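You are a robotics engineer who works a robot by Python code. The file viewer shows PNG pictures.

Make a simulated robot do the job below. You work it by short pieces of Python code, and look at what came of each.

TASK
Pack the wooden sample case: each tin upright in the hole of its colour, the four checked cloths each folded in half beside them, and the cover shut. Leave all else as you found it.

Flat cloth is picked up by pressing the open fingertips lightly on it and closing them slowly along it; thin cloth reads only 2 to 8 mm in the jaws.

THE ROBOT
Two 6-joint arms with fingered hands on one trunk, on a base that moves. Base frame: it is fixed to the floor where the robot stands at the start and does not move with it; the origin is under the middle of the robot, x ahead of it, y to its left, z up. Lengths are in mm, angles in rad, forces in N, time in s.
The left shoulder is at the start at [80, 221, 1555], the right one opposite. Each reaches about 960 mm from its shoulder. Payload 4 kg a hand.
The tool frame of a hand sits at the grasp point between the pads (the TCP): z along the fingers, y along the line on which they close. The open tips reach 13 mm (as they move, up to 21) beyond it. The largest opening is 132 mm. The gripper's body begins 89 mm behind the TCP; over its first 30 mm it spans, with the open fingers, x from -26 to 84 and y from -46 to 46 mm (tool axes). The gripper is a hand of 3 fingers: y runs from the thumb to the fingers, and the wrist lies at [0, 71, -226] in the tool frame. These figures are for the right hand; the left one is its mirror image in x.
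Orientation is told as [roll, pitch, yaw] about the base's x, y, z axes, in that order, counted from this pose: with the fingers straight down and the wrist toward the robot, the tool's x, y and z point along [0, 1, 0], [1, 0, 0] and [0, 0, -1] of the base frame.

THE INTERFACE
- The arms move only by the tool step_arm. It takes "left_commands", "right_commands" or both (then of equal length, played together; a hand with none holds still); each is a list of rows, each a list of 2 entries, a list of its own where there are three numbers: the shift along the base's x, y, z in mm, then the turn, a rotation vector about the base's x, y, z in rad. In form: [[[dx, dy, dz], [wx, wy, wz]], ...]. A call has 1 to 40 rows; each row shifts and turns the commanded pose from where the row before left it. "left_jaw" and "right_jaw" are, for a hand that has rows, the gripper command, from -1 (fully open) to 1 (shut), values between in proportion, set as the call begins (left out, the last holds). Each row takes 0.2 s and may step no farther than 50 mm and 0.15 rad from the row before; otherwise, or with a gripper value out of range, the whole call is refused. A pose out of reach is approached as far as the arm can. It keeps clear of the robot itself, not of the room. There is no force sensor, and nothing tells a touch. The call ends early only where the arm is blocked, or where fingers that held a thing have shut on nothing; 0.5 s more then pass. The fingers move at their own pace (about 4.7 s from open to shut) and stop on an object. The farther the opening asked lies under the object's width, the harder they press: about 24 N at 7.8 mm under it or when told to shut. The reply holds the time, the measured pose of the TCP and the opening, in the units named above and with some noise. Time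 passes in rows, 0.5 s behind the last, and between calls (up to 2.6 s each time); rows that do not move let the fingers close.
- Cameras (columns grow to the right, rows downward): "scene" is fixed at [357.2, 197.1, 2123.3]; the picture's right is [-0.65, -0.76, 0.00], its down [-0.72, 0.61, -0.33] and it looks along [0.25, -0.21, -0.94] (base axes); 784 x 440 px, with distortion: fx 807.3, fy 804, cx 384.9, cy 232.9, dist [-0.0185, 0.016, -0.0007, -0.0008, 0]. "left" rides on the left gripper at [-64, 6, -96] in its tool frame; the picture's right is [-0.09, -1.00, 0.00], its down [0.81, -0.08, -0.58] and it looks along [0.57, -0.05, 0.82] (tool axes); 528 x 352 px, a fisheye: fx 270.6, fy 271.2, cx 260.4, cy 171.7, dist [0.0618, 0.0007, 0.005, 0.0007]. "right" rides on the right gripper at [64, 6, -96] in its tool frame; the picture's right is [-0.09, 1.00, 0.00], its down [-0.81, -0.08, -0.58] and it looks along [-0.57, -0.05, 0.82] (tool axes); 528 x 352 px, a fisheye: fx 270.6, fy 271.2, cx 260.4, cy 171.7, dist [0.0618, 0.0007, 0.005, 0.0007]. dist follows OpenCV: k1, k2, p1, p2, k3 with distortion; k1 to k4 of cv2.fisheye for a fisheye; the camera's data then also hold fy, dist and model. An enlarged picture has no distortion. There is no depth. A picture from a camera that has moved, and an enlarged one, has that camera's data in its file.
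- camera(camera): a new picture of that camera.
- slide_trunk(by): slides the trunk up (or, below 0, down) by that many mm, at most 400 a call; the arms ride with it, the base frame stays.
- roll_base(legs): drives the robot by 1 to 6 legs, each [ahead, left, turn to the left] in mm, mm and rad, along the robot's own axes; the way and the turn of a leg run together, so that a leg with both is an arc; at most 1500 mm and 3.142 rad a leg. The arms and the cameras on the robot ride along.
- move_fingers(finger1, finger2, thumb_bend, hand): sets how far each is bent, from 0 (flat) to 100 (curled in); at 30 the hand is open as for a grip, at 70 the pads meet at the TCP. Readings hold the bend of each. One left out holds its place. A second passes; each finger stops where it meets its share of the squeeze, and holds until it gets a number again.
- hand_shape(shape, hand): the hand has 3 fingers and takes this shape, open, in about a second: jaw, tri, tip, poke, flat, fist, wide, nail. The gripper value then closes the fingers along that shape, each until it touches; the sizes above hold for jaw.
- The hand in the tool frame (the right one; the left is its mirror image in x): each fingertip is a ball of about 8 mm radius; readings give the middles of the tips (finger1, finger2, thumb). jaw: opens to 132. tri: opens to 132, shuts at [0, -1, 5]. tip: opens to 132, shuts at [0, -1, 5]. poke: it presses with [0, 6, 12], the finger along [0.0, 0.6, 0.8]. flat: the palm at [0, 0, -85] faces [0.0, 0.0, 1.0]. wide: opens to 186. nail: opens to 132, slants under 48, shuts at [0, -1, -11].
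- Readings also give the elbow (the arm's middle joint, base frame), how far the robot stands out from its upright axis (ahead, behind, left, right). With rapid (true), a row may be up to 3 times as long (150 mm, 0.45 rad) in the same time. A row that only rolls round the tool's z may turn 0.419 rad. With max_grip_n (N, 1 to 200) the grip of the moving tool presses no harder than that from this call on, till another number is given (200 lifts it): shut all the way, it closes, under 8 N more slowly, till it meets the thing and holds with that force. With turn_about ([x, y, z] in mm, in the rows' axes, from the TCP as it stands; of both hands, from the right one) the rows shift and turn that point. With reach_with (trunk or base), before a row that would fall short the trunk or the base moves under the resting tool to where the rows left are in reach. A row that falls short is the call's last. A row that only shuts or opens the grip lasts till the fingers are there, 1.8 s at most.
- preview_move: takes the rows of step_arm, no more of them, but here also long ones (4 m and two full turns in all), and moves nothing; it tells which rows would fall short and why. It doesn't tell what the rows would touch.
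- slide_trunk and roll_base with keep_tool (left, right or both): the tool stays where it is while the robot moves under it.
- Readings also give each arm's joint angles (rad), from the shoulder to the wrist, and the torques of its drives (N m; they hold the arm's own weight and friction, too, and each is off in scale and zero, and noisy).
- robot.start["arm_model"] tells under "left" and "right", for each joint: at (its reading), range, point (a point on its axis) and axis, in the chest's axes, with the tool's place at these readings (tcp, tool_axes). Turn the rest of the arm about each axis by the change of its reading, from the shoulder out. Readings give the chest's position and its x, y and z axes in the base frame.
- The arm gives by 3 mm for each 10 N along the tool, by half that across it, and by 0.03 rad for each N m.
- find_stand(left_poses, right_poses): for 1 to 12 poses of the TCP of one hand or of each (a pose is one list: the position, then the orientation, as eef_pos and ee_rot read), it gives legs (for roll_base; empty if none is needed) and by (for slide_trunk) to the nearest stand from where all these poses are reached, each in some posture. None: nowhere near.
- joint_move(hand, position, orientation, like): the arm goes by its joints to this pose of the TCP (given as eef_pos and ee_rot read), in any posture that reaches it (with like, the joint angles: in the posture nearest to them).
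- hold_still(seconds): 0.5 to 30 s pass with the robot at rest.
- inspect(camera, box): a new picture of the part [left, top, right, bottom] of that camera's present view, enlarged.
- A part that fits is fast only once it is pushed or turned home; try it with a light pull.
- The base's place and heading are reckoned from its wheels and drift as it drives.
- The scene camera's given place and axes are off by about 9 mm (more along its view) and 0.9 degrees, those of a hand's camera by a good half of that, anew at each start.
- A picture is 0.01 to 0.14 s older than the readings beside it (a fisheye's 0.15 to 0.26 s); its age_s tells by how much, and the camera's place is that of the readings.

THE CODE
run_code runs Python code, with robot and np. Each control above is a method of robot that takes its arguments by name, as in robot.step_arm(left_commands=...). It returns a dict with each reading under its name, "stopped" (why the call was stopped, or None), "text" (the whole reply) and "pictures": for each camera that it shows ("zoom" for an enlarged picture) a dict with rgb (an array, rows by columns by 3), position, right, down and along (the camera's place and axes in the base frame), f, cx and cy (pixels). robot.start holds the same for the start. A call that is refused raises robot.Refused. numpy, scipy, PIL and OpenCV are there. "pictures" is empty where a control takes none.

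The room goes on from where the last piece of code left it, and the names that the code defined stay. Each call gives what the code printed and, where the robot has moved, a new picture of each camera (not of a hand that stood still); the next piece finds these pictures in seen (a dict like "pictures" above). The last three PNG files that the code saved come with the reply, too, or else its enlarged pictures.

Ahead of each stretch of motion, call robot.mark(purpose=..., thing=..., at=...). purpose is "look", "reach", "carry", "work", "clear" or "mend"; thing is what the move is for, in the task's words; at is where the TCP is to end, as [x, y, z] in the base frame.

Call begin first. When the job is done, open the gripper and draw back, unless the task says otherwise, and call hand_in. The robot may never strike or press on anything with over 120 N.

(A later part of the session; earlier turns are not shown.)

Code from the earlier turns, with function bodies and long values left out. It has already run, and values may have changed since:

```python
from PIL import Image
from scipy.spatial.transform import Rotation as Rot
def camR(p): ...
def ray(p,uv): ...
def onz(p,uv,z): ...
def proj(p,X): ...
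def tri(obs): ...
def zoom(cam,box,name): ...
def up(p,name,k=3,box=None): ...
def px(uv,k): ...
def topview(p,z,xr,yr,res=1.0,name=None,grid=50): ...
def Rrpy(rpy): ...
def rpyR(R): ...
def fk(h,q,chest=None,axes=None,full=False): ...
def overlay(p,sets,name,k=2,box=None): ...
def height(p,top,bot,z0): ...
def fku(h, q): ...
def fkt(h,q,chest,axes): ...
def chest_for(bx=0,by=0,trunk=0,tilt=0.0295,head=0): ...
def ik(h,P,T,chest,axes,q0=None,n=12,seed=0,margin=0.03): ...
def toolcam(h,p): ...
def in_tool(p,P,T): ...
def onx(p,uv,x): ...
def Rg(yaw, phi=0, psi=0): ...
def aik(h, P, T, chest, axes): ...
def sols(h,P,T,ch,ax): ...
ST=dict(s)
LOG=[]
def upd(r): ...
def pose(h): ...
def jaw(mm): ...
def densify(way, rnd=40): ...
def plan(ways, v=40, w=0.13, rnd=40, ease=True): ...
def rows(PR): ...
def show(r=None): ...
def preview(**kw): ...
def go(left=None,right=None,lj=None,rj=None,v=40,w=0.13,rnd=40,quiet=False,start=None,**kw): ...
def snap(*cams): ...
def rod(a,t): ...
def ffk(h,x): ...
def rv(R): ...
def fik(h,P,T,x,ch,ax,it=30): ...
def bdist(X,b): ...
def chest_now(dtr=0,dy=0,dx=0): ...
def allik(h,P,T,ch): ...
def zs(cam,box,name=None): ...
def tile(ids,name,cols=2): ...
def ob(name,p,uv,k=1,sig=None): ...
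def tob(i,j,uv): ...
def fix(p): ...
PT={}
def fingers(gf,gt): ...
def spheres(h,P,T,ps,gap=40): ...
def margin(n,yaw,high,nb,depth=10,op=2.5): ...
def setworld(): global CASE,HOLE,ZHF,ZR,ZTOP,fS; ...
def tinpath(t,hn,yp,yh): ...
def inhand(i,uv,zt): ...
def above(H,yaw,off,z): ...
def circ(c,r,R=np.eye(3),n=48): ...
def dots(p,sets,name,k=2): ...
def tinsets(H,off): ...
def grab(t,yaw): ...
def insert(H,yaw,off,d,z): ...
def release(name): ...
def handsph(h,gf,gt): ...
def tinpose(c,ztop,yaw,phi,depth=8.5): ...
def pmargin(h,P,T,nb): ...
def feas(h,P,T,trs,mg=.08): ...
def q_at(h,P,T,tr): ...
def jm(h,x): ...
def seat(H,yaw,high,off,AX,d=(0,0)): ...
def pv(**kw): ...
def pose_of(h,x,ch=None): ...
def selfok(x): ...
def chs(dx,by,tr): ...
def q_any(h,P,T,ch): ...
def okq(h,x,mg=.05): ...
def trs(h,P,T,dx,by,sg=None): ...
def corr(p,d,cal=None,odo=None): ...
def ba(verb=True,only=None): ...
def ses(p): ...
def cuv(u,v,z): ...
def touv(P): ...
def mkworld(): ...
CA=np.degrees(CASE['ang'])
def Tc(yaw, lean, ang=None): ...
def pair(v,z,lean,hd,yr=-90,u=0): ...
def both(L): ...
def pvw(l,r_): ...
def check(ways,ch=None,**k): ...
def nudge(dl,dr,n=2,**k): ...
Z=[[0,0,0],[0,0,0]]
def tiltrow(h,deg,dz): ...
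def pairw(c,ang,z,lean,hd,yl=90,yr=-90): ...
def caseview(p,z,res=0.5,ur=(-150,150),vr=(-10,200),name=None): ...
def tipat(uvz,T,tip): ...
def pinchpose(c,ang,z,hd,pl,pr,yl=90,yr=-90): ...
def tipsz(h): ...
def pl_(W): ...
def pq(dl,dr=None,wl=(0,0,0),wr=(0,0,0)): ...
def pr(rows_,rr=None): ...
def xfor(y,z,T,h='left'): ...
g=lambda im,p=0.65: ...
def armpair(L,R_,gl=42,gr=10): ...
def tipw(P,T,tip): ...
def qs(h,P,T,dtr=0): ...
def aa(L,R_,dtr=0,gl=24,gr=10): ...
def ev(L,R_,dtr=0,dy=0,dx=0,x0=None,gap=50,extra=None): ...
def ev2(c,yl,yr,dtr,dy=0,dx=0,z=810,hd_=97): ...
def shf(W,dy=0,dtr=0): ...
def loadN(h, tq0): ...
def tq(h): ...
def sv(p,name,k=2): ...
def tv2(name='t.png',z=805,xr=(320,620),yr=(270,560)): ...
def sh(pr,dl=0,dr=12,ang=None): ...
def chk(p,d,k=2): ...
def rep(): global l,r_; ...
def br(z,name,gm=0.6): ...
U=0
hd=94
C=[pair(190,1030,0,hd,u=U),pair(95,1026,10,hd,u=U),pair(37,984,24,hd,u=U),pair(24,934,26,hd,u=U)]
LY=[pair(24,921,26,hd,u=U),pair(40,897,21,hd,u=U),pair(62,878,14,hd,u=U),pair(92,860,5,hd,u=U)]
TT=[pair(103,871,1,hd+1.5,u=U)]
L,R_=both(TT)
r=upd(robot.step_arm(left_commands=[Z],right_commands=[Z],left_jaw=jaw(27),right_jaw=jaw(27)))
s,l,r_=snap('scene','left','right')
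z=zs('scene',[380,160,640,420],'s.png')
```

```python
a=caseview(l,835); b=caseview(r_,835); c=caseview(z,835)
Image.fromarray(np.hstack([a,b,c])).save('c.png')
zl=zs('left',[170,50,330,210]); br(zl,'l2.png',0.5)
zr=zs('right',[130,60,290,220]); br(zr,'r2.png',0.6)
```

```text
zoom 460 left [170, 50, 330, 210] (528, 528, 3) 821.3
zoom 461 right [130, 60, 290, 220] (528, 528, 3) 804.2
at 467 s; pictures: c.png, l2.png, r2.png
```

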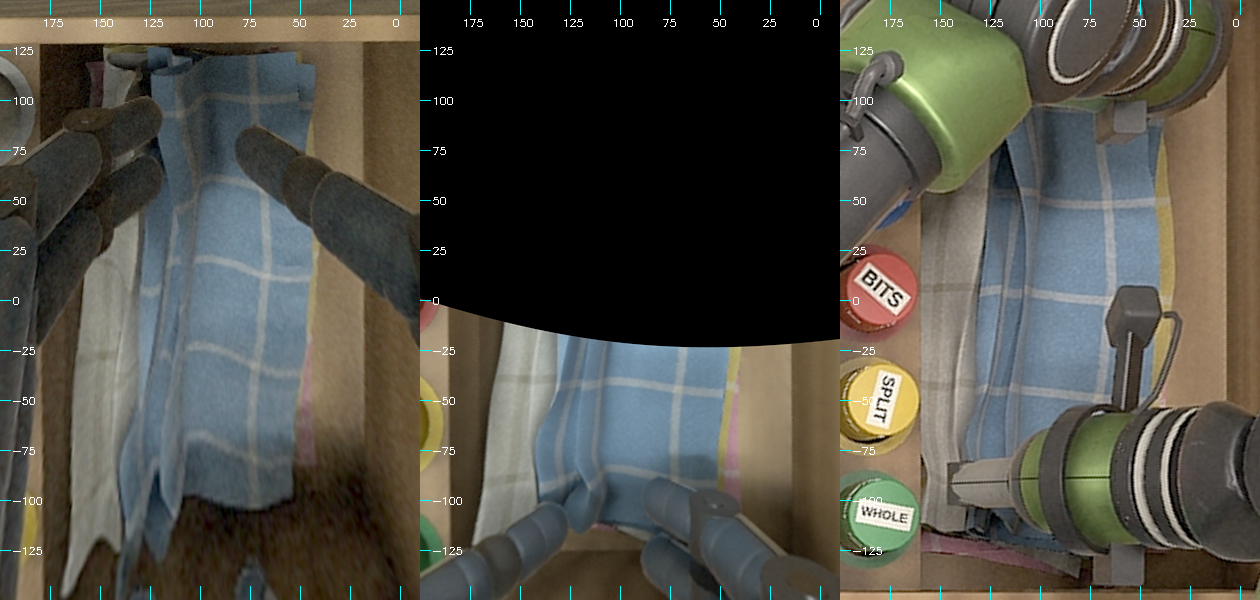

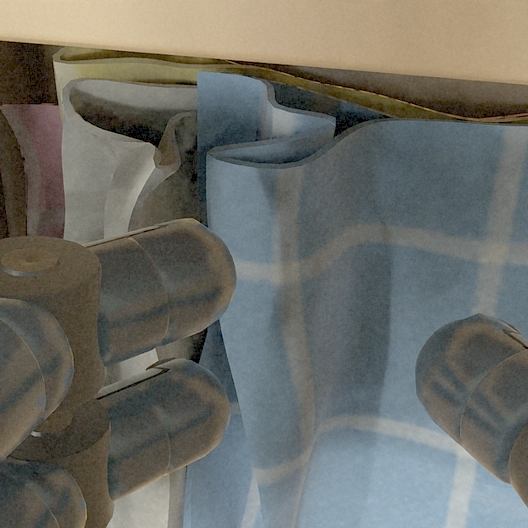

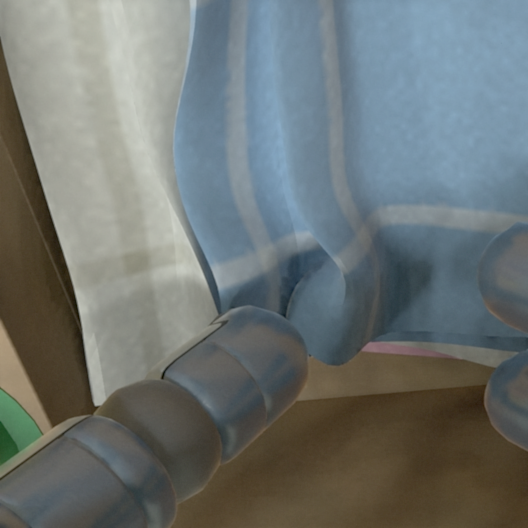

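```python
zl=zs('left',[230,200,350,320]); br(zl,'l2.png',0.6)
zr=zs('right',[220,10,370,160]); br(zr,'r2.png',0.7)
zc=zs('scene',[430,230,550,350]); br(zc,'s2.png',0.7)
```

```text
zoom 462 left [230, 200, 350, 320] (528, 528, 3) 1033.9
zoom 463 right [220, 10, 370, 160] (528, 528, 3) 809.3
zoom 464 scene [430, 230, 550, 350] (443, 784, 3) 2966.4
at 467 s; pictures: l2.png, r2.png, s2.png
```

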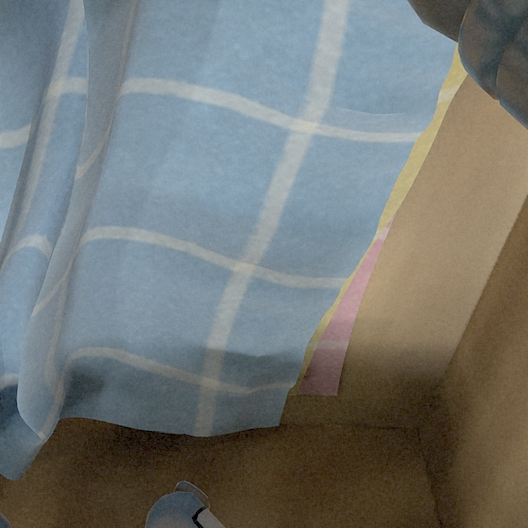

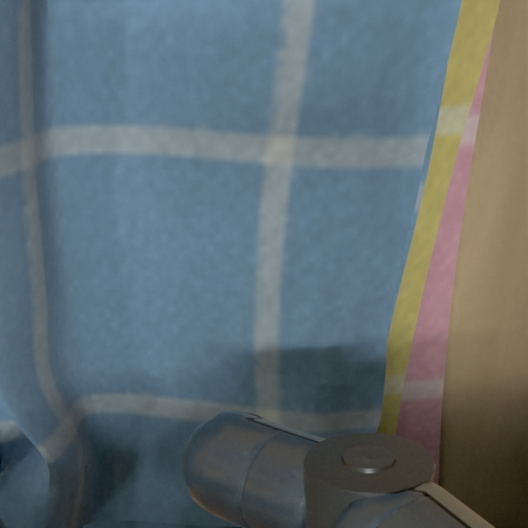

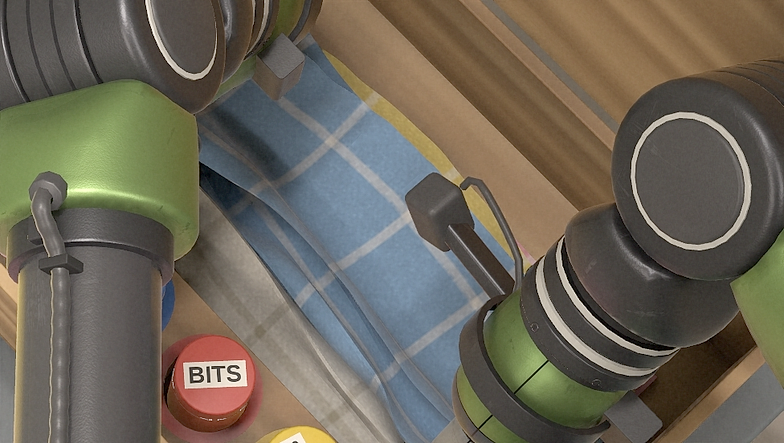

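```python
FL,FR,FS=fix(zl),fix(zr),fix(zc); Fl=fix(l)
def T3(n,obs):
    X,e=tri(obs); print(n,touv(X).round(1),e)
T3('l5 x c4',[(FL,(245,269)),(FR,(278,150))])
T3('l5 x c5',[(FL,(211,384)),(FR,(267,417))])
T3('edge x c4',[(FL,(346,284)),(FR,(425,154))])
T3('l4 x c4',[(FL,(78,243)),(FR,(28,143))])
T3('l4 x c5',[(FL,(62,372)),(FR,(72,418))])
T3('pink edge c4',[(FL,(388,232)),(FR,(477,130))])
T3('l5 x c2',[(Fl,(315.5,183.5)),(FS,(333,140))])
T3('l5 x c3',[(FL,(305,127)),(FS,(404,219))])
T3('edge x c3',[(FL,(424,137)),(FS,(446,180))])
T3('edge x c2',[(Fl,(345,190)),(FS,(368,106))])
T3('l4 x c3',[(FL,(120,92)),(FS,(322,283))])
```

```text
l5 x c4 [-45.9  69.5 826.8] [0.5, 0.5]
l5 x c5 [-93.3  71.1 827.8] [0.5, 0.5]
edge x c4 [-48.5  45.5 827.8] [0.5, 0.5]
l4 x c4 [-41.3 109.3 825.5] [1.6, 1.6]
l4 x c5 [-89.7 109.3 828.3] [0.5, 0.5]
pink edge c4 [-48.   32.2 813.2] [0.2, 0.2]
l5 x c2 [ 48.5  63.3 823.3] [1.0, 1.0]
l5 x c3 [  0.4  64.1 824.9] [0.7, 0.7]
edge x c3 [  0.4  38.4 826.1] [0.2, 0.2]
edge x c2 [ 48.4  42.1 828.5] [1.5, 1.5]
l4 x c3 [  4.  106.6 819.7] [5.0, 5.0]
at 467 s; pictures: none, as the robot has not moved
```

```python
hs=88
for v0,v1,le in((76,46,14),(76,46,17),(76,46,20),(80,50,15),(74,42,19)):
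    W=[pair(88,868,10,hs),pair(v0,850,le,hs),pair(v0,837,le,hs),pair(v1,836,le+2,hs),pair(v1+4,852,le+2,hs)]
    L,R_=both(W); print(v0,v1,le,pvw(L,R_)); check({'left':[pose('left')]+L,'right':[pose('right')]+R_},gap=6)
```

```text
76 46 14 every row is in reach
left n 5 ikerr 0.1 margin(j,row) (0.85, 3, 4) step 0.18 end [-0.73, 0.34, 0.96, 0.99, -0.78, 1.77] {'wallF': (17, 16, 4), 'wallR': (3, 58, 4), 'lid': (15, 58, 5), 'table': (19, 18, 4), 'rack': (23, 38, 3), 'tins': (18, 36, 0)}
right n 5 ikerr 0.0 margin(j,row) (0.46, 5, 1) step 0.10 end [0.12, -0.5, 1.93, 0.42, -1.47, 1.37] {'wallN': (27, 35, 0), 'wallR': (7, 39, 4), 'lid': (14, 11, 0), 'table': (19, 48, 4), 'rack': (20, 58, 3), 'tins': (16, 58, 1)}
arm-arm 53 at row 3
   REACH left 898
76 46 17 every row is in reach
left n 5 ikerr 0.1 margin(j,row) (0.85, 3, 4) step 0.21 end [-0.72, 0.32, 0.96, 1.08, -0.77, 1.69] {'wallF': (14, 16, 4), 'wallR': (8, 58, 4), 'lid': (18, 58, 5), 'table': (18, 18, 4), 'rack': (22, 38, 3), 'tins': (18, 36, 0)}
right n 5 ikerr 0.0 margin(j,row) (0.47, 5, 1) step 0.11 end [0.05, -0.51, 1.93, 0.37, -1.44, 1.43] {'wallN': (27, 35, 0), 'wallR': (12, 37, 5), 'lid': (14, 11, 0), 'table': (18, 48, 4), 'rack': (18, 58, 3), 'tins': (16, 58, 1)}
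arm-arm 53 at row 3
   REACH left 898
76 46 20 every row is in reach
left n 5 ikerr 0.1 margin(j,row) (0.85, 3, 4) step 0.23 end [-0.7, 0.31, 0.96, 1.18, -0.78, 1.6] {'wallF': (11, 16, 4), 'wallR': (12, 57, 5), 'lid': (21, 58, 5), 'table': (17, 18, 4), 'rack': (21, 38, 3), 'tins': (18, 36, 0)}
right n 5 ikerr 0.0 margin(j,row) (0.47, 5, 1) step 0.13 end [-0.02, -0.51, 1.93, 0.32, -1.41, 1.5] {'wallN': (27, 35, 0), 'wallR': (15, 37, 5), 'lid': (14, 11, 0), 'table': (17, 48, 4), 'rack': (17, 58, 3), 'tins': (16, 58, 1)}
arm-arm 53 at row 4
   REACH left 898
80 50 15 every row is in reach
left n 5 ikerr 0.1 margin(j,row) (0.87, 3, 4) step 0.19 end [-0.72, 0.32, 0.98, 1.02, -0.78, 1.74] {'wallF': (16, 16, 4), 'wallR': (9, 58, 4), 'lid': (20, 58, 5), 'table': (18, 18, 4), 'rack': (20, 39, 3), 'tins': (18, 36, 0)}
right n 5 ikerr 0.0 margin(j,row) (0.46, 5, 1) step 0.10 end [0.07, -0.51, 1.93, 0.4, -1.45, 1.41] {'wallN': (27, 35, 0), 'wallR': (12, 39, 4), 'lid': (14, 11, 0), 'table': (18, 48, 4), 'rack': (16, 58, 3), 'tins': (16, 58, 1)}
arm-arm 53 at row 5
   REACH left 896
74 42 19 every row is in reach
left n 5 ikerr 0.1 margin(j,row) (0.83, 3, 4) step 0.23 end [-0.71, 0.33, 0.95, 1.15, -0.77, 1.63] {'wallF': (12, 16, 4), 'wallR': (7, 57, 5), 'lid': (16, 58, 5), 'table': (17, 18, 4), 'rack': (22, 38, 3), 'tins': (18, 36, 0)}
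right n 5 ikerr 0.0 margin(j,row) (0.47, 5, 1) step 0.12 end [0.03, -0.51, 1.93, 0.33, -1.42, 1.46] {'wallN': (27, 35, 0), 'wallR': (10, 37, 5), 'lid': (14, 11, 0), 'table': (17, 48, 4), 'rack': (19, 58, 3), 'tins': (16, 58, 1)}
arm-arm 53 at row 5
   REACH left 900
at 467 s; pictures: scene
```

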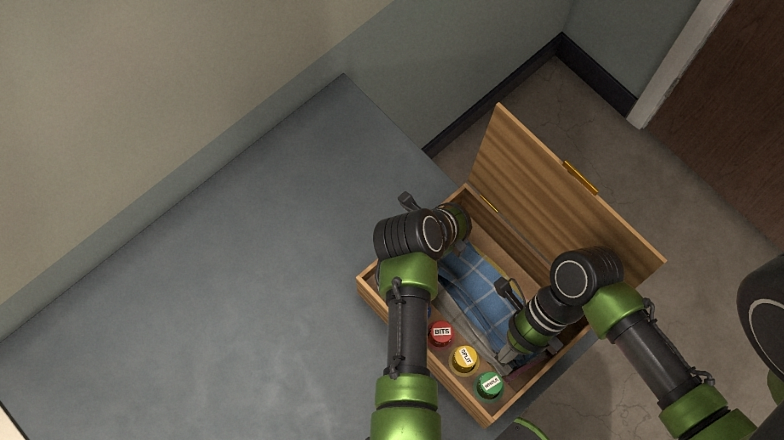

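```python
RT=[pair(106,881,0,95),pair(112,895,0,95),pair(121,920,0,95)]
L,R_=both(RT)
L=L+[(cuv(100,170,985),Tc(90,8)),(cuv(70,300,1040),Tc(85,15)),(cuv(50,360,1060),Tc(85,20))]
R_=R_+[(cuv(-85,118,955),Tc(-75,0)),(cuv(-35,100,950),Tc(-30,0)),(cuv(0,84,915),Tc(0,0))]
print(pvw(L,R_)); check({'left':[pose('left')]+L,'right':[pose('right')]+R_},gap=27)
check({'left':L[2:],'right':R_[2:]},gap=120)
S=[(cuv(0,84,915),Tc(0,0)),(cuv(0,80,835),Tc(0,0)),(cuv(0,48,833),Tc(0,2)),(cuv(0,52,860),Tc(0,2))]
check({'right':S},gap=120)
for w in S: print(ev(L[-1],w,gap=120))
```

```text
right hand would fall short: row 5, 6 (row 5: joint 5 at its end (1 is at the shoulder); short by 43.0 mm and 0.628 rad; no clear posture reaches the last pose from here; it does with the base 212.0 mm ahead and 212.0 to
left n 15 ikerr 0.0 margin(j,row) (0.21, 5, 15) step 0.16 end [0.0, -0.15, 2.14, 1.09, -1.79, 1.87] {'wallF': (27, 35, 0), 'rack': (21, 28, 0), 'tins': (15, 34, 0)}
right n 15 ikerr 0.0 margin(j,row) (-0.36, 5, 13) step 0.16 end [-0.07, -0.11, 1.79, 0.03, -2.35, 0.05] {'wallN': (27, 33, 0), 'lid': (14, 11, 0), 'rack': (22, 53, 0), 'tins': (13, 57, 0)}
arm-arm 61 at row 7
left n 14 ikerr 0.1 margin(j,row) (0.21, 5, 14) step 0.15 end [0.0, -0.15, 2.14, 1.09, -1.79, 1.87] {'wallF': (33, 19, 0), 'wallL': (29, 18, 1), 'tins': (10, 18, 0)}
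right n 14 ikerr 0.0 margin(j,row) (-0.36, 5, 12) step 0.15 end [-0.07, -0.11, 1.79, 0.03, -2.35, 0.05] {'wallN': (33, 19, 0), 'wallL': (31, 48, 0), 'lid': (32, 11, 0), 'tins': (10, 48, 0)}
arm-arm 55 at row 7
right n 5 ikerr 0.0 margin(j,row) (-0.3, 5, 1) step 0.10 end [0.0, -0.1, 1.61, -0.06, -2.19, -0.04] {'wallR': (27, 39, 4), 'lid': (32, 11, 4), 'table': (22, 18, 3), 'tins': (35, 16, 3)}
 l [0.0, -0.15, 2.14, 1.09, -1.79, 1.87] e0 elb[203, 275, 1152] {} r [-0.07, -0.11, 1.79, 0.03, -2.35, 0.05] e0 elb[222, -167, 1151] {} aa 125
 l [0.0, -0.15, 2.14, 1.09, -1.79, 1.87] e0 elb[203, 275, 1152] {} r [-0.06, -0.08, 1.53, 0.02, -2.12, 0.03] e0 elb[234, -166, 1150] {'tins': 30} aa 157
 l [0.0, -0.15, 2.14, 1.09, -1.79, 1.87] e0 elb[203, 275, 1152] {} r [0.01, -0.08, 1.52, -0.07, -2.11, -0.05] e0 elb[234, -167, 1150] {'lid': 29} aa 181
 l [0.0, -0.15, 2.14, 1.09, -1.79, 1.87] e0 elb[203, 275, 1152] {} r [0.0, -0.1, 1.61, -0.06, -2.19, -0.04] e0 elb[228, -167, 1150] {} aa 176
at 467 s; pictures: scene
```

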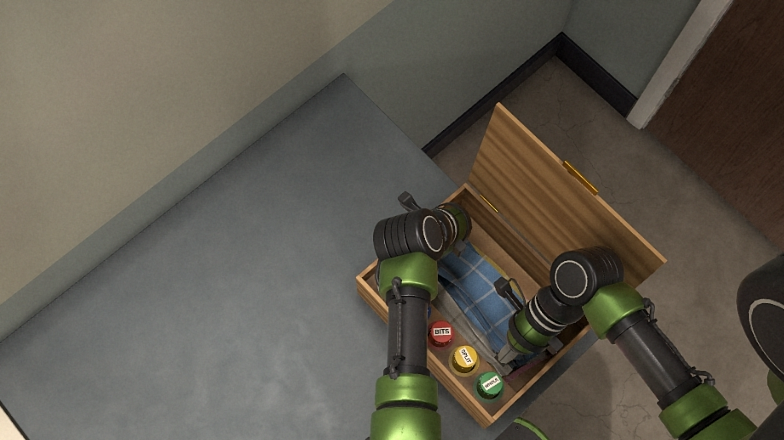

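```python
L,R_=both(RT)
L=L+[(cuv(85,122,958),Tc(105,0)),(cuv(35,105,955),Tc(150,0)),(cuv(0,84,915),Tc(180,0))]
R_=R_+[(cuv(-110,125,985),Tc(-90,2)),(cuv(-190,110,1010),Tc(-100,2)),(cuv(-230,60,1010),Tc(-110,2))]
print(pvw(L,R_)); check({'left':[pose('left')]+L,'right':[pose('right')]+R_},gap=27)
S=[(cuv(0,84,915),Tc(180,0)),(cuv(0,80,835),Tc(180,0)),(cuv(0,48,833),Tc(180,2)),(cuv(0,52,860),Tc(180,2))]
check({'left':S},gap=120)
for w in L[3:]+S: print(ev(w,R_[-1],gap=120))
```

```text
left hand would fall short: row 5, 6 (row 5: joint 6 at its end (1 is at the shoulder); short by 30.0 mm and 0.419 rad; the last pose is in reach with the trunk moved by -50.0 mm; with reach_with the robot looks for a pl | right hand would fall short: row 5, 6 (row 5: the arm would meet the robot's body; short by 9.0 mm and 0.017 rad; the last pose is in reach with the trunk moved by 50.0 mm; with reach_with the robot looks for a place fro
left n 15 ikerr 0.0 margin(j,row) (-1.38, 6, 15) step 0.19 end [-1.13, 0.23, 1.37, -0.68, -1.33, 4.38] {'wallF': (27, 35, 0), 'rack': (21, 28, 0), 'tins': (15, 34, 0)}
right n 15 ikerr 0.1 margin(j,row) (-0.14, 5, 15) step 0.27 end [1.36, -0.91, 2.51, 0.42, -2.15, 0.65] {'wallN': (27, 33, 0), 'lid': (14, 11, 0), 'rack': (22, 53, 0), 'tins': (13, 57, 0)}
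arm-arm -1 at row 15
left n 5 ikerr 0.1 margin(j,row) (-1.59, 6, 4) step 0.16 end [-1.15, 0.34, 1.07, -0.72, -1.16, 4.55] {'wallR': (27, 38, 4), 'lid': (32, 11, 4), 'table': (22, 19, 3), 'tins': (35, 16, 3)}
 l [-0.76, 0.2, 1.55, 0.34, -1.13, 2.56] e0 elb[304, 199, 1165] {} r [1.36, -0.91, 2.51, 0.42, -2.15, 0.65] e0 elb[170, 99, 1268] {} aa 34
 l [-0.99, 0.15, 1.6, -0.37, -1.13, 3.69] e0 elb[274, 197, 1161] {} r [1.36, -0.91, 2.51, 0.42, -2.15, 0.65] e0 elb[170, 99, 1268] {} aa 19
 l [-1.13, 0.23, 1.37, -0.68, -1.33, 4.38] e0 elb[275, 163, 1170] {} r [1.36, -0.91, 2.51, 0.42, -2.15, 0.65] e0 elb[170, 99, 1268] {} aa -1
 l [-1.13, 0.23, 1.37, -0.68, -1.33, 4.38] e0 elb[275, 163, 1170] {} r [1.36, -0.91, 2.51, 0.42, -2.15, 0.65] e0 elb[170, 99, 1268] {} aa -1
 l [-1.13, 0.3, 1.04, -0.74, -1.13, 4.56] e0 elb[286, 142, 1179] {'tins': 30} r [1.36, -0.91, 2.51, 0.42, -2.15, 0.65] e0 elb[170, 99, 1268] {} aa -6
 l [-1.15, 0.38, 0.91, -0.75, -1.08, 4.63] e0 elb[295, 116, 1192] {'lid': 29} r [1.36, -0.91, 2.51, 0.42, -2.15, 0.65] e0 elb[170, 99, 1268] {} aa -11
 l [-1.15, 0.34, 1.07, -0.72, -1.16, 4.55] e0 elb[289, 130, 1184] {} r [1.36, -0.91, 2.51, 0.42, -2.15, 0.65] e0 elb[170, 99, 1268] {} aa -10
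at 467 s; pictures: scene
```

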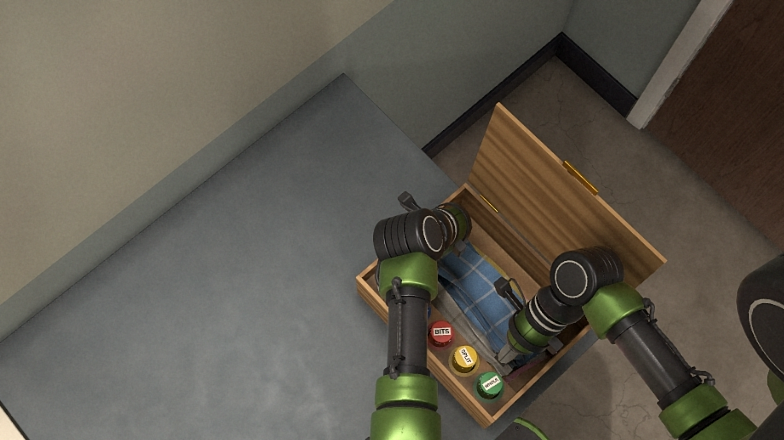

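```python
DT=58
def Tp(yaw,psi,lean=0): return Rot.from_euler('z',np.radians(CA)).as_matrix()@Rot.from_euler('x',-np.radians(lean)).as_matrix()@Rg(yaw,0,psi)
Lp=(cuv(60,340,1070),Tc(85,15))
for yaw in (0,-10,-20):
  for z,psi in((940,20),(940,-20),(900,10),(900,-10),(865,0),(835,0)):
    print(yaw,z,psi,ev(Lp,(cuv(0,80,z),Tp(yaw,psi)),DT,gap=120).split(' r ')[1])
```

```text
0 940 20 [-0.05, 0.11, 1.35, 0.03, -2.47, 0.03] e0 elb[306, -162, 1214] {} aa 102
0 940 -20 [-0.06, -0.33, 1.91, 0.01, -1.9, 0.04] e0 elb[143, -173, 1220] {} aa 123
0 900 10 [-0.05, 0.02, 1.39, 0.02, -2.26, 0.03] e0 elb[275, -164, 1210] {} aa 118
0 900 -10 [-0.06, -0.2, 1.68, 0.01, -1.98, 0.03] e0 elb[190, -169, 1211] {} aa 128
0 865 0 [-0.06, -0.06, 1.42, 0.02, -2.03, 0.03] e0 elb[242, -166, 1208] {} aa 134
0 835 0 [-0.06, -0.03, 1.29, 0.02, -1.93, 0.03] e0 elb[255, -165, 1209] {'tins': 30} aa 135
-10 940 20 [0.01, 0.1, 1.35, 0.19, -2.46, 0.21] e0 elb[304, -167, 1214] {} aa 110
-10 940 -20 [-0.07, -0.33, 1.91, 0.07, -1.89, 0.23] e0 elb[144, -174, 1220] {} aa 113
-10 900 10 [-0.0, 0.02, 1.39, 0.14, -2.25, 0.19] e0 elb[273, -166, 1210] {} aa 122
-10 900 -10 [-0.04, -0.2, 1.69, 0.1, -1.97, 0.2] e0 elb[190, -169, 1211] {} aa 123
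-10 865 0 [-0.02, -0.06, 1.42, 0.12, -2.02, 0.18] e0 elb[241, -166, 1208] {} aa 141
-10 835 0 [-0.02, -0.03, 1.3, 0.11, -1.93, 0.17] e0 elb[254, -166, 1209] {'tins': 31} aa 147
-20 940 20 [0.07, 0.09, 1.37, 0.34, -2.44, 0.39] e0 elb[298, -171, 1213] {'lid': 11} aa 121
-20 940 -20 [-0.08, -0.33, 1.91, 0.14, -1.87, 0.42] e0 elb[144, -174, 1220] {} aa 106
-20 900 10 [0.05, 0.01, 1.41, 0.26, -2.22, 0.34] e0 elb[269, -168, 1210] {'lid': 21} aa 128
-20 900 -10 [-0.02, -0.21, 1.69, 0.18, -1.95, 0.37] e0 elb[188, -168, 1212] {} aa 120
-20 865 0 [0.02, -0.07, 1.43, 0.21, -2.0, 0.32] e0 elb[238, -167, 1208] {'lid': 32} aa 142
-20 835 0 [0.02, -0.04, 1.3, 0.2, -1.91, 0.3] e0 elb[251, -167, 1208] {'lid': 30, 'tins': 34} aa 159
at 467 s; pictures: none, as the robot has not moved
```

```python
import inspect as _i
ps=snap('scene','left','right')
sv(ps[0],'a.png'); sv(ps[1],'b.png'); sv(ps[2],'c.png')
```

```text
pic 465 scene
pic 466 left
pic 467 right
at 467 s; pictures: a.png, b.png, c.png
```

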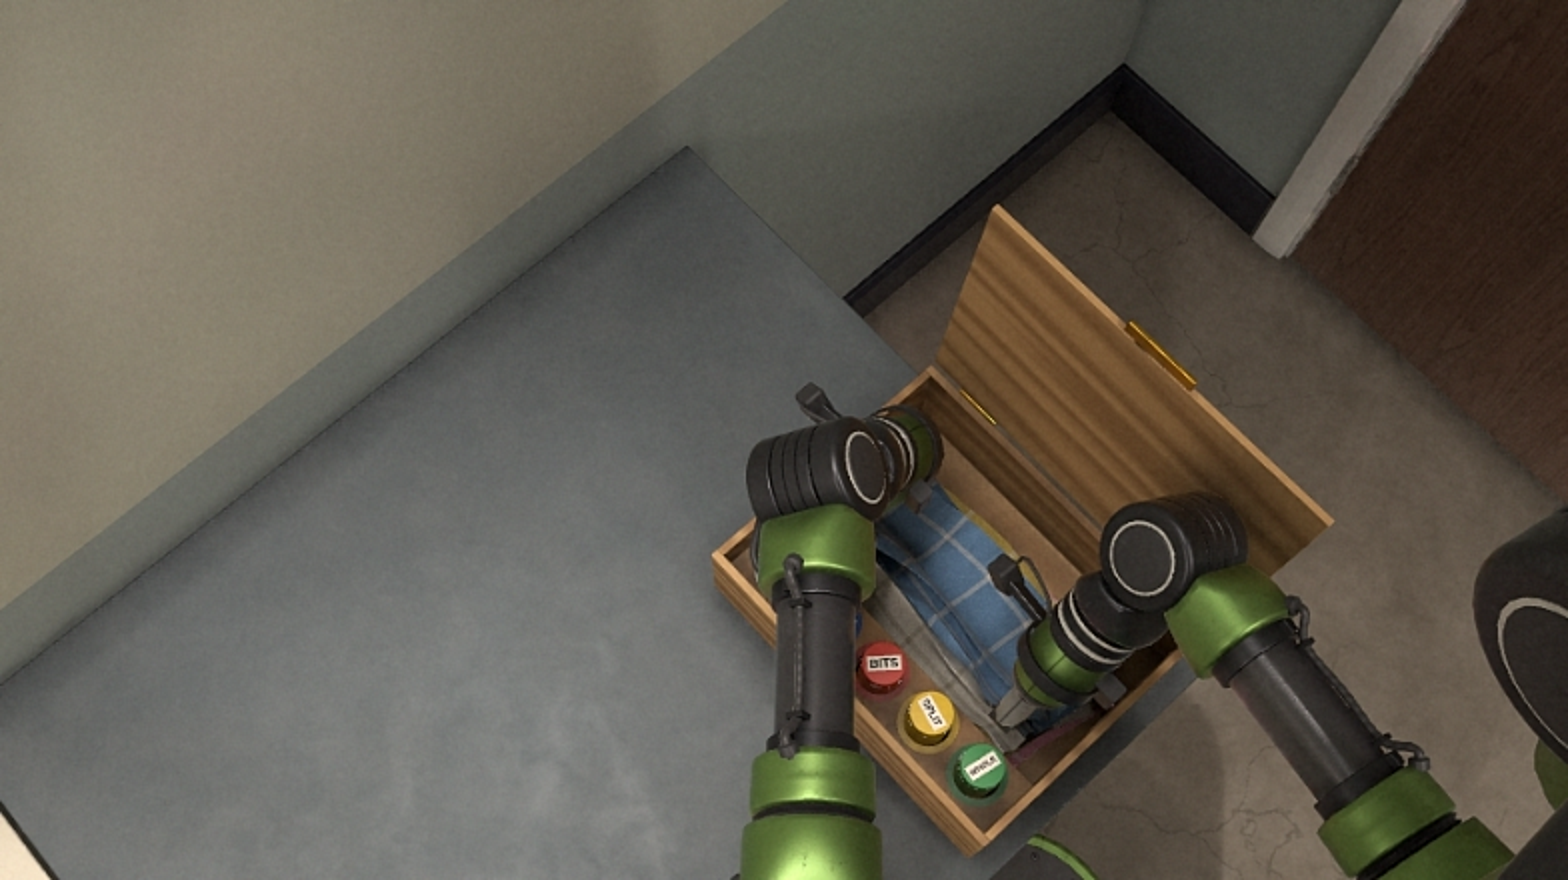

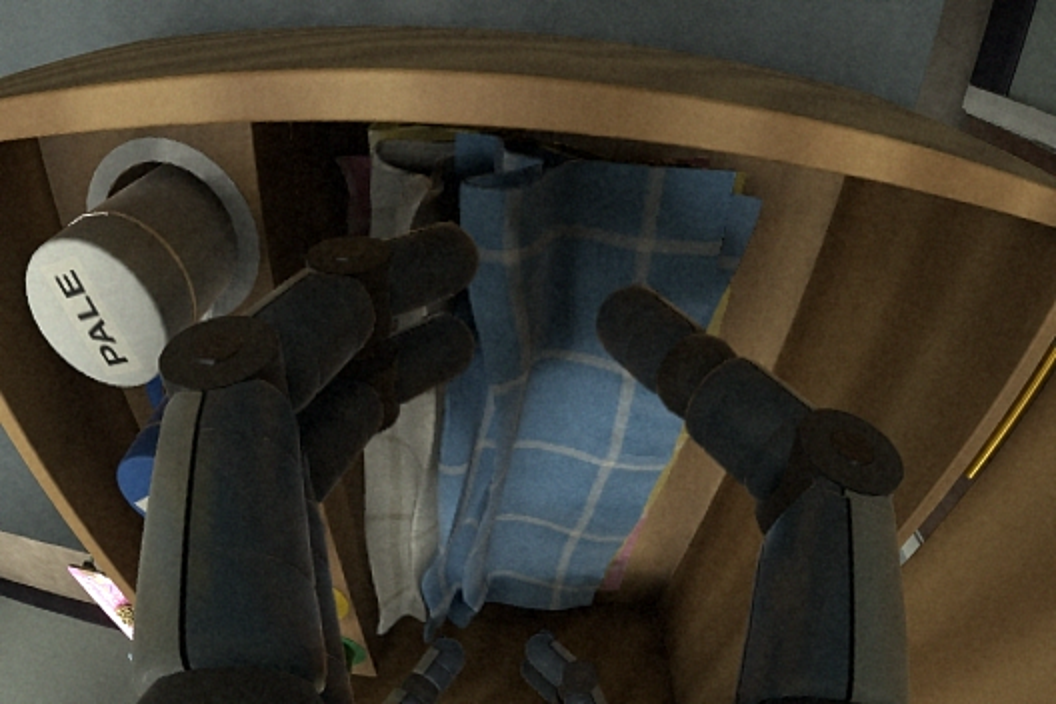

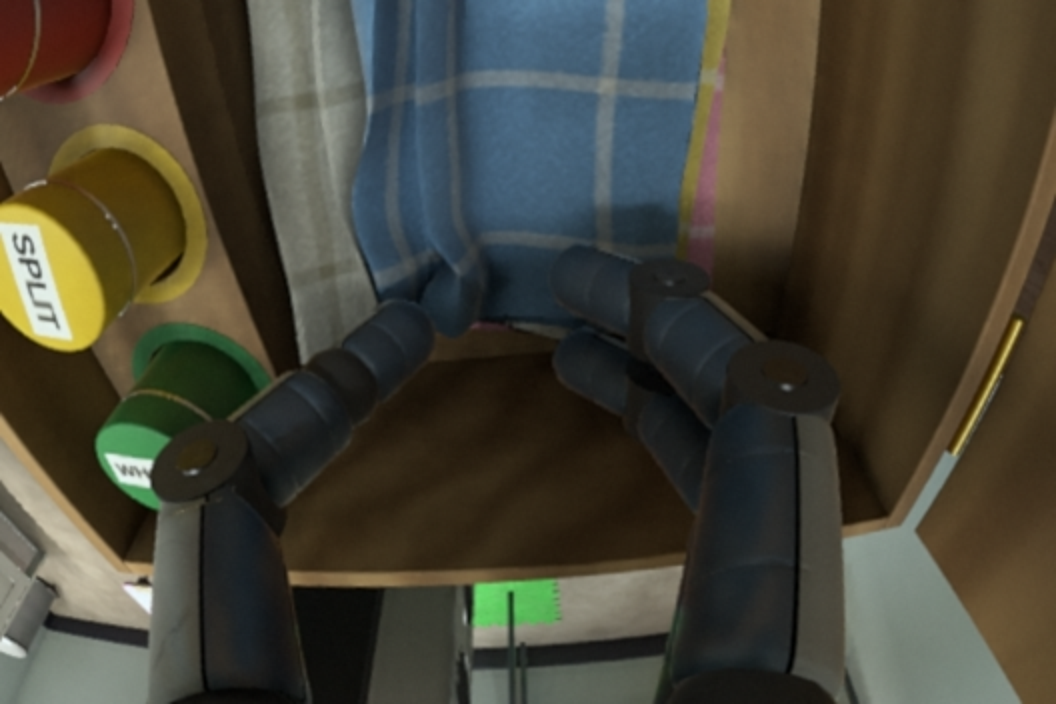

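```python
for v,z,lean,hd in [(90,860,8,92),(80,850,12,88),(78,837,14,88),(78,837,16,88),(62,835,17,88),(48,834,18,88),(48,834,20,88),(48,834,22,85),(48,834,24,80),(48,860,20,88)]:
    L,R_=pair(v,z,lean,hd)
    print((v,z,lean,hd),ev(L,R_,gap=6))
```

```text
(90, 860, 8, 92)  l [-0.71, 0.29, 1.11, 0.75, -0.9, 1.97] e0 elb[332, 182, 1176] {} r [0.08, -0.52, 1.95, 0.56, -1.49, 1.39] e0 elb[73, -156, 1187] {'lid': 28} aa 61
(80, 850, 12, 88)  l [-0.71, 0.29, 1.05, 0.87, -0.84, 1.86] e0 elb[332, 182, 1176] {'wallF': 31} r [0.04, -0.51, 1.92, 0.49, -1.44, 1.42] e0 elb[78, -162, 1185] {'lid': 34} aa 53
(78, 837, 14, 88)  l [-0.7, 0.3, 0.98, 0.97, -0.8, 1.76] e0 elb[336, 180, 1178] {'wallF': 17} r [0.01, -0.5, 1.88, 0.46, -1.39, 1.44] e0 elb[81, -167, 1184] {} aa 53
(78, 837, 16, 88)  l [-0.69, 0.29, 0.98, 1.03, -0.8, 1.71] e0 elb[335, 184, 1177] {'wallF': 16} r [-0.03, -0.5, 1.88, 0.43, -1.37, 1.49] e0 elb[81, -173, 1184] {} aa 53
(62, 835, 17, 88)  l [-0.71, 0.33, 0.91, 1.07, -0.77, 1.66] e0 elb[343, 173, 1182] {'wallF': 13} r [0.03, -0.5, 1.87, 0.41, -1.39, 1.43] e0 elb[82, -164, 1183] {} aa 53
(48, 834, 18, 88)  l [-0.73, 0.37, 0.85, 1.13, -0.74, 1.62] e0 elb[350, 163, 1187] {'wallF': 11} r [0.08, -0.49, 1.87, 0.39, -1.41, 1.38] e0 elb[83, -156, 1183] {'lid': 25} aa 53
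(48, 834, 20, 88)  l [-0.72, 0.36, 0.85, 1.19, -0.74, 1.56] e0 elb[349, 166, 1186] {'wallF': 10} r [0.04, -0.49, 1.87, 0.35, -1.38, 1.43] e0 elb[82, -163, 1183] {'lid': 33} aa 53
(48, 834, 22, 85)  l [-0.71, 0.34, 0.85, 1.25, -0.74, 1.5] e0 elb[346, 170, 1184] {'wallF': 8} r [-0.01, -0.49, 1.86, 0.32, -1.37, 1.48] e0 elb[85, -169, 1182] {} aa 47
(48, 834, 24, 80)  l [-0.71, 0.32, 0.86, 1.31, -0.75, 1.45] e0 elb[341, 175, 1181] {'wallF': 6} r [-0.05, -0.47, 1.85, 0.28, -1.36, 1.53] e0 elb[90, -175, 1180] {} aa 37
(48, 860, 20, 88)  l [-0.72, 0.31, 1.0, 1.09, -0.78, 1.7] e0 elb[337, 176, 1179] {} r [0.04, -0.51, 1.96, 0.35, -1.45, 1.45] e0 elb[75, -163, 1186] {} aa 53
at 467 s; pictures: none, as the robot has not moved
```

```python
def pr2(v,z,lean,hd=88,ph=6,dzl=0,dzr=0,dv=0):
    Rz=Rot.from_euler('z',np.radians(CA)).as_matrix()
    Tl=Rz@Rot.from_euler('y',-np.radians(ph)).as_matrix()@Rz.T@Tc(90,lean)
    return (cuv(hd,v+dv,z+dzl),Tl),(cuv(-hd,v,z+dzr),Tc(-90,lean))
for a in [(74,852,12,88,5),(74,838,14,88,5),(58,836,17,88,5),(44,835,20,88,5),(44,835,20,88,7),(44,835,20,84,7),(44,860,20,88,6)]:
    L,R_=pr2(*a); print(a,ev(L,R_,gap=6))
    for h,(P,T) in (('left',L),('right',R_)):
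        S=fingers(11,11); W=P+S[:,:3]@T.T
        uvs=np.array([touv(w) for w in W])
        print('   ',h,'low',(W[:,2]-S[:,3]).min().round(1),'vmin',(uvs[:,1]-S[:,3]).min().round(1))
```

```text
(74, 852, 12, 88, 5)  l [-0.75, 0.26, 1.1, 0.83, -0.77, 1.85] e0 elb[321, 185, 1172] {} r [0.08, -0.51, 1.93, 0.49, -1.46, 1.39] e0 elb[78, -157, 1185] {'lid': 28} aa 42
    left low 836.3 vmin 23.0
    right low 837.3 vmin 26.9
(74, 838, 14, 88, 5)  l [-0.73, 0.27, 1.03, 0.93, -0.73, 1.74] e0 elb[324, 185, 1173] {'wallF': 24} r [0.03, -0.5, 1.88, 0.46, -1.41, 1.42] e0 elb[81, -164, 1184] {} aa 42
    left low 822.0 vmin 25.0
    right low 823.0 vmin 28.9
(58, 836, 17, 88, 5)  l [-0.74, 0.3, 0.96, 1.05, -0.7, 1.64] e0 elb[331, 177, 1177] {'wallF': 20} r [0.05, -0.5, 1.88, 0.41, -1.4, 1.41] e0 elb[82, -161, 1183] {'lid': 31} aa 42
    left low 819.5 vmin 12.1
    right low 820.5 vmin 15.9
(44, 835, 20, 88, 5)  l [-0.75, 0.32, 0.9, 1.17, -0.68, 1.52] e0 elb[337, 171, 1181] {'wallF': 16} r [0.06, -0.49, 1.87, 0.35, -1.39, 1.41] e0 elb[82, -160, 1183] {'lid': 30} aa 43
    left low 818.0 vmin 1.2
    right low 819.0 vmin 5.0
(44, 835, 20, 88, 7)  l [-0.76, 0.31, 0.92, 1.17, -0.65, 1.5] e0 elb[332, 173, 1179] {'wallF': 18} r [0.06, -0.49, 1.87, 0.35, -1.39, 1.41] e0 elb[82, -160, 1183] {'lid': 30} aa 38
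    left low 817.6 vmin 1.2
    right low 819.0 vmin 5.0
(44, 835, 20, 84, 7)  l [-0.76, 0.3, 0.93, 1.16, -0.65, 1.51] e0 elb[329, 175, 1177] {'wallF': 19} r [0.06, -0.48, 1.87, 0.35, -1.4, 1.41] e0 elb[86, -160, 1182] {'lid': 30} aa 31
    left low 817.6 vmin 1.2
    right low 819.0 vmin 5.0
(44, 860, 20, 88, 6)  l [-0.75, 0.28, 1.05, 1.06, -0.71, 1.65] e0 elb[324, 181, 1174] {} r [0.06, -0.51, 1.96, 0.35, -1.46, 1.43] e0 elb[76, -159, 1186] {'lid': 32} aa 40
    left low 842.8 vmin 1.2
    right low 844.0 vmin 5.0
at 467 s; pictures: none, as the robot has not moved
```

```python
z=zs('scene',[545,145,625,215],'a.png')
print(PT)
# earlier pictures which show the tab
tab=cuv(0,-32,1143)
for i,p in enumerate(LOG):
    if p.get('cam') in('left','right') and np.linalg.norm(np.array(p['base'][:2])-np.array([110.4,52.9]))<25:
        try:
            q=fix(p); d=tab-np.array(q['position']); 
            if d@np.array(q['along'])>0.25*np.linalg.norm(d):
                uv=proj(q,tab[None])[0]; H,W=p['rgb'].shape[:2]
                if 0<uv[0]<W and 0<uv[1]<H: print(i,p['cam'],uv.round(),round(np.linalg.norm(d)),p['rgb'].shape)
        except Exception as e: pass
```

```text
zoom 468 scene [545, 145, 625, 215] (443, 784, 3) 5080.7
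{'cbFL': array([864.25, 549.86, 804.34]), 'cbNL': array([611.83, 546.78, 805.37]), 'cbNR': array([615.81, 298.45, 805.44]), 'cpFL': array([590.15, 270.88, 804.23]), 'cpFR': array([593.14,  22.17, 803.55]), 'cpNL': array([340.82, 270.21, 803.64]), 'cwFL': array([576.52, 539.29, 804.5 ]), 'cwFR': array([585.8 , 290.98, 805.31]), 'cwNR': array([335.14, 283.61, 804.59]), 'cyFR': array([881.32,  36.53, 805.88]), 'cyNL': array([620.84, 278.83, 804.41]), 'cyNR': array([628.68,  30.14, 805.4 ]), 'hb': array([544.48, -33.04, 862.55]), 'hgA': array([ 618.47, -231.32,  901.2 ]), 'hgB': array([ 578.15, -232.82,  901.58]), 'hr': array([489.61, -35.66, 862.54]), 'hw': array([599.71, -30.86, 862.66]), 'kFLb': array([639.75,  11.83, 803.65]), 'kFLt': array([639.98,  11.78, 900.16]), 'kFRb': array([ 648.74, -228.12,  803.09]), 'kFRi': array([ 643.09, -220.96,  900.57]), 'kFRt': array([ 649.82, -227.87,  900.47]), 'tb': array([ 871.21, -188.77,  857.14]), 'tg': array([935.98, -66.56, 857.22]), 'tr': array([714.03, -59.25, 857.1 ]), 'tw': array([ 764.53, -194.2 ,  857.16]), 'ty': array([930.2 , 181.14, 857.23]), 'cbFR': array([867.8 , 300.96, 801.48]), 'cyFL': array([872.  , 285.85, 804.44]), 'tW': array([ 811.48, -180.64,  857.35]), 'hg': array([379.33, -40.1 , 862.57]), 'hy': array([435.01, -37.8 , 862.58]), 'sb': array([543.51, -34.54, 896.21]), 'sr': array([488.81, -35.94, 897.19]), 'sw': array([599.1 , -31.95, 896.69]), 'sy': array([435.95, -39.23, 896.12])}
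at 467 s; pictures: a.png
```

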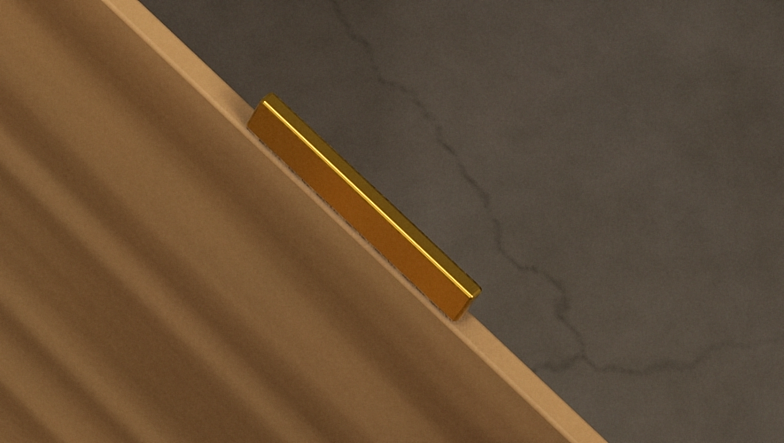

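```python
ch=chest_now(58)
up=np.array(ST['chest axes'])[2]*58
L0=(pose('left')[0]+up,pose('left')[1]); R0=(pose('right')[0]+up,pose('right')[1])
Lp=(cuv(60,340,1070),Tc(85,15))
WL=[(cuv(100,150,1010),Tc(90,6)),(cuv(85,260,1060),Tc(88,12)),Lp,Lp]
WR=[(cuv(-90,108,955),Tp(-80,-3,3)),(cuv(-50,105,960),Tp(-42,-14,2)),(cuv(-5,90,935),Tp(0,-19,0)),(cuv(0,82,895),Tp(0,-10,0))]
r=check({'left':[L0]+WL,'right':[R0]+WR},ch=ch,gap=120)
WR2=[(cuv(0,80,865),Tp(0,-5)),(cuv(0,78,846),Tp(0,-1)),(cuv(0,78,836),Tp(0,0)),(cuv(0,48,834),Tp(0,0)),(cuv(0,50,850),Tp(0,-2)),(cuv(0,80,900),Tp(0,-11))]
r2=check({'right':[WR[-1]]+WR2},ch=ch,gap=120,x0=r)
print(pvw(shf([L0]+WL+[Lp]*6,0,58)[1:],shf([R0]+WR+WR2,0,58)[1:]))
```

```text
left n 16 ikerr 0.0 margin(j,row) (0.33, 5, 15) step 0.17 end [-0.11, -0.14, 2.03, 0.96, -1.67, 1.82] {'wallF': (35, 19, 0), 'wallR': (36, 48, 0), 'tins': (19, 19, 0)}
right n 16 ikerr 0.1 margin(j,row) (0.04, 5, 16) step 0.15 end [-0.07, -0.2, 1.67, 0.02, -1.96, 0.04] {'wallN': (39, 19, 0), 'wallR': (35, 18, 0), 'lid': (20, 11, 0), 'tins': (19, 48, 0)}
arm-arm 68 at row 0
right n 6 ikerr 0.0 margin(j,row) (0.04, 5, 1) step 0.20 end [-0.06, -0.21, 1.7, 0.01, -1.96, 0.03] {'wallR': (32, 37, 4), 'lid': (31, 11, 3), 'table': (19, 18, 3)}
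every row is in reach
at 467 s; pictures: scene
```

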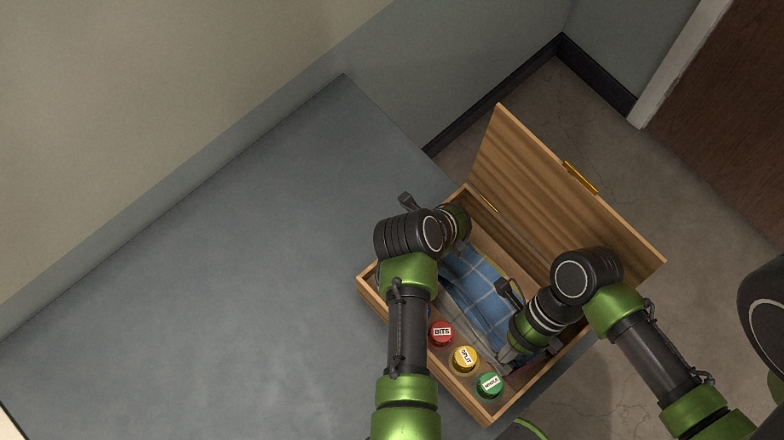

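```python
robot.mark(purpose='clear',thing='blue cloth',at=Lp[0].round().tolist())
r=upd(robot.slide_trunk(by=58)); show(r)
robot.mark(purpose='reach',thing='blue cloth (to smooth its fold)',at=cuv(0,78,838).round().tolist())
r=go(left=WL,right=WR,rj=120,v=32)
```

```text
left [589.4, -119.3, 928.6] [0.007, 0.011, 1.607] gap 27.0 q [-0.73, 0.31, 0.0, 1.14, 0.58, -1.0, 2.11] tq [1.0, 15.5, -1.5, 5.3, 0.7, 0.1, -0.0]
right [398.4, -128.2, 928.7] [-0.003, -0.021, -1.532] gap 26.7 q [0.16, -0.53, 0.0, 1.97, 0.66, -1.57, 1.32] tq [-2.2, -0.9, -0.1, 6.4, 0.2, 0.1, 0.3]
chest [155.9, 52.9, 1587.4] lean [0.0282, -0.0005] base [110.4, 52.9, 0.012] t 468.5
left [543.7, 115.2, 1070.6] [-0.028, 0.258, 1.524] gap 27.0 q [-0.12, -0.14, 0.0, 2.03, 0.96, -1.67, 1.82] tq [0.5, 6.8, -1.4, 5.0, 1.0, 0.3, -0.1]
right [494.4, -145.2, 895.5] [0.0, -0.175, 0.042] gap 119.7 q [-0.06, -0.2, 0.0, 1.67, 0.02, -1.96, 0.04] tq [-1.6, 7.2, 0.8, 7.7, -0.2, 0.0, 0.1]
chest [155.5, 54.1, 1587.5] lean [0.028, 0.0002] base [110.4, 52.9, 0.012] t 473.3
 err left [ 0.2 -0.   0.6] [0.003, -0.005, 0.003] rows 17
 err right [ 0.1 -0.1  0.5] [0.0, -0.0, 0.001] rows 17
at 473 s; pictures: scene, right, left
```

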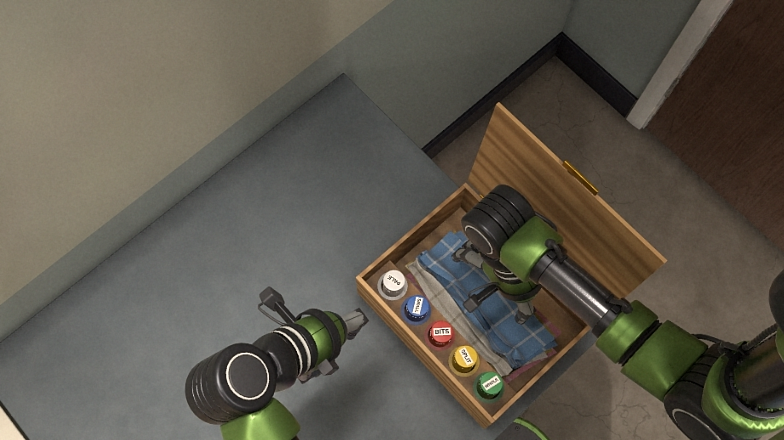

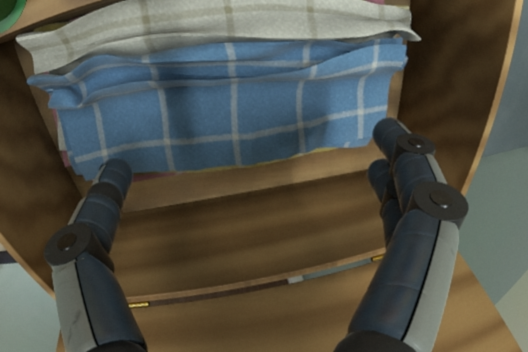

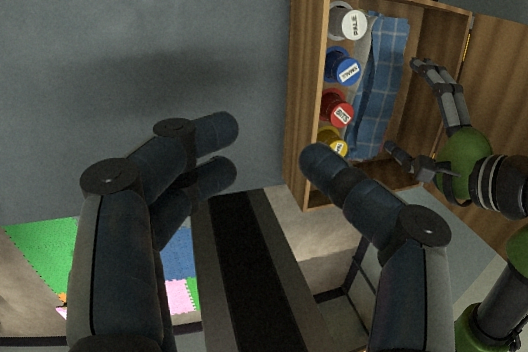

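```python
pr0=snap('right'); pl0=snap('left'); sc0=zs('scene',[380,180,620,420])
z1=zs('right',[10,0,430,230]); br(z1,'a.png',0.8)
z2=zs('left',[310,0,450,190]); br(z2,'b.png',0.7)
caseview(sc0,828,name='c.png')
```

```text
pic 469 right
pic 470 left
zoom 471 scene [380, 180, 620, 420] (443, 784, 3) 1480.6
zoom 472 right [10, 0, 430, 230] (528, 528, 3) 238.2
zoom 473 left [310, 0, 450, 190] (528, 528, 3) 575.6
at 473 s; pictures: a.png, b.png, c.png
```

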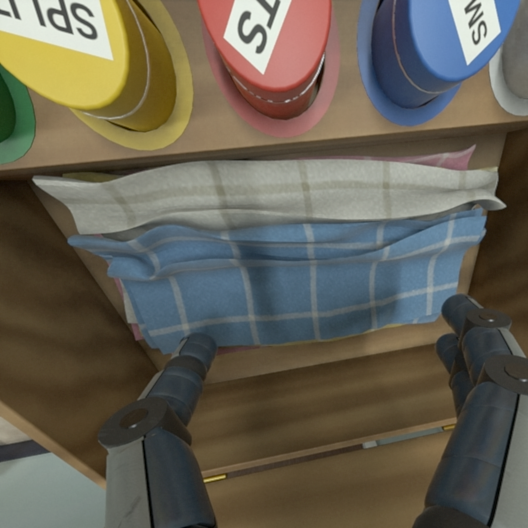

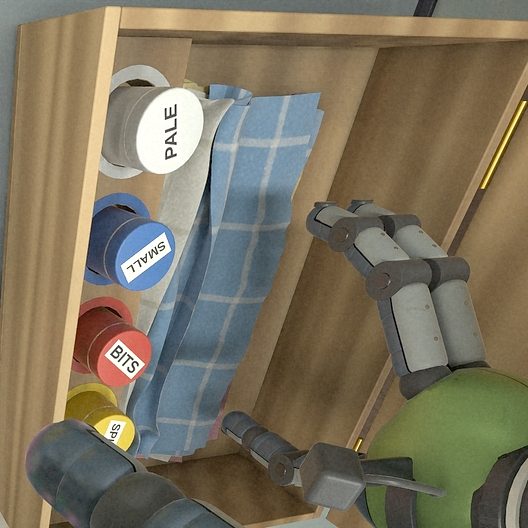

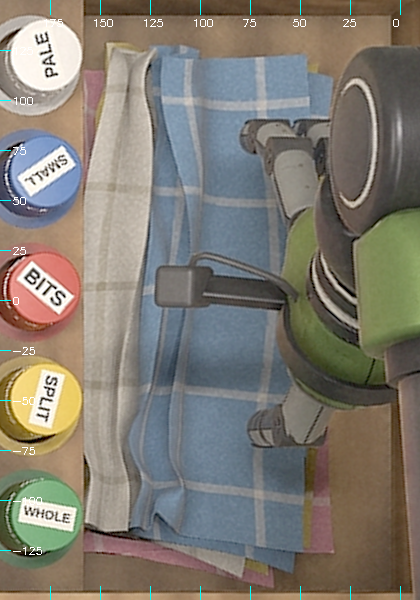

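```python
for n,a,b in [('far',(429,291),(280,141)),('f2',(372,301),(261,226)),('mid',(315,312),(235,298)),('n2',(252,319),(210,360)),('near',(186,326),(187,419))]:
    T3(n,[(fix(z1),a),(fix(z2),b)])
for a in [(236,262),(312,257),(378,257),(445,247)]:
    print(a,[touv(onz(fix(z1),np.array(a,float),zz)).round() for zz in (830,840,850)])
print(np.array(ST['right_fingertips']), tipsz('right'))
```

```text
far [ 96.5  72.2 829.5] [1.1, 1.1]
f2 [ 48.6  70.8 831.6] [2.5, 2.5]
mid [  1.7  68.3 827.3] [0.7, 0.7]
n2 [-49.1  65.7 817.6] [1.3, 1.3]
near [-102.2   66.8  813.2] [1.0, 1.0]
(236, 262) [array([-45., 115., 830.]), array([-43., 118., 840.]), array([-40., 120., 850.])]
(312, 257) [array([  5., 112., 830.]), array([  4., 115., 840.]), array([  4., 117., 850.])]
(378, 257) [array([ 52., 106., 830.]), array([ 48., 109., 840.]), array([ 45., 112., 850.])]
(445, 247) [array([103., 107., 830.]), array([ 97., 110., 840.]), array([ 90., 113., 850.])]
[[ 11.8  68.    5.4]
 [-11.6  68.6   4.3]
 [ -0.4 -68.5   3.7]] [902.  903.2 879.9]
at 473 s; pictures: none, as the robot has not moved
```

```python
im1=caseview(sc0,828,res=0.33,ur=(-140,140),vr=(20,170)); im2=caseview(z1,828,res=0.33,ur=(-140,140),vr=(20,170))
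Image.fromarray(np.hstack([im1,im2])).save('a.png'); print(im1.shape)
```

```text
(849, 455, 3)
at 473 s; pictures: a.png
```

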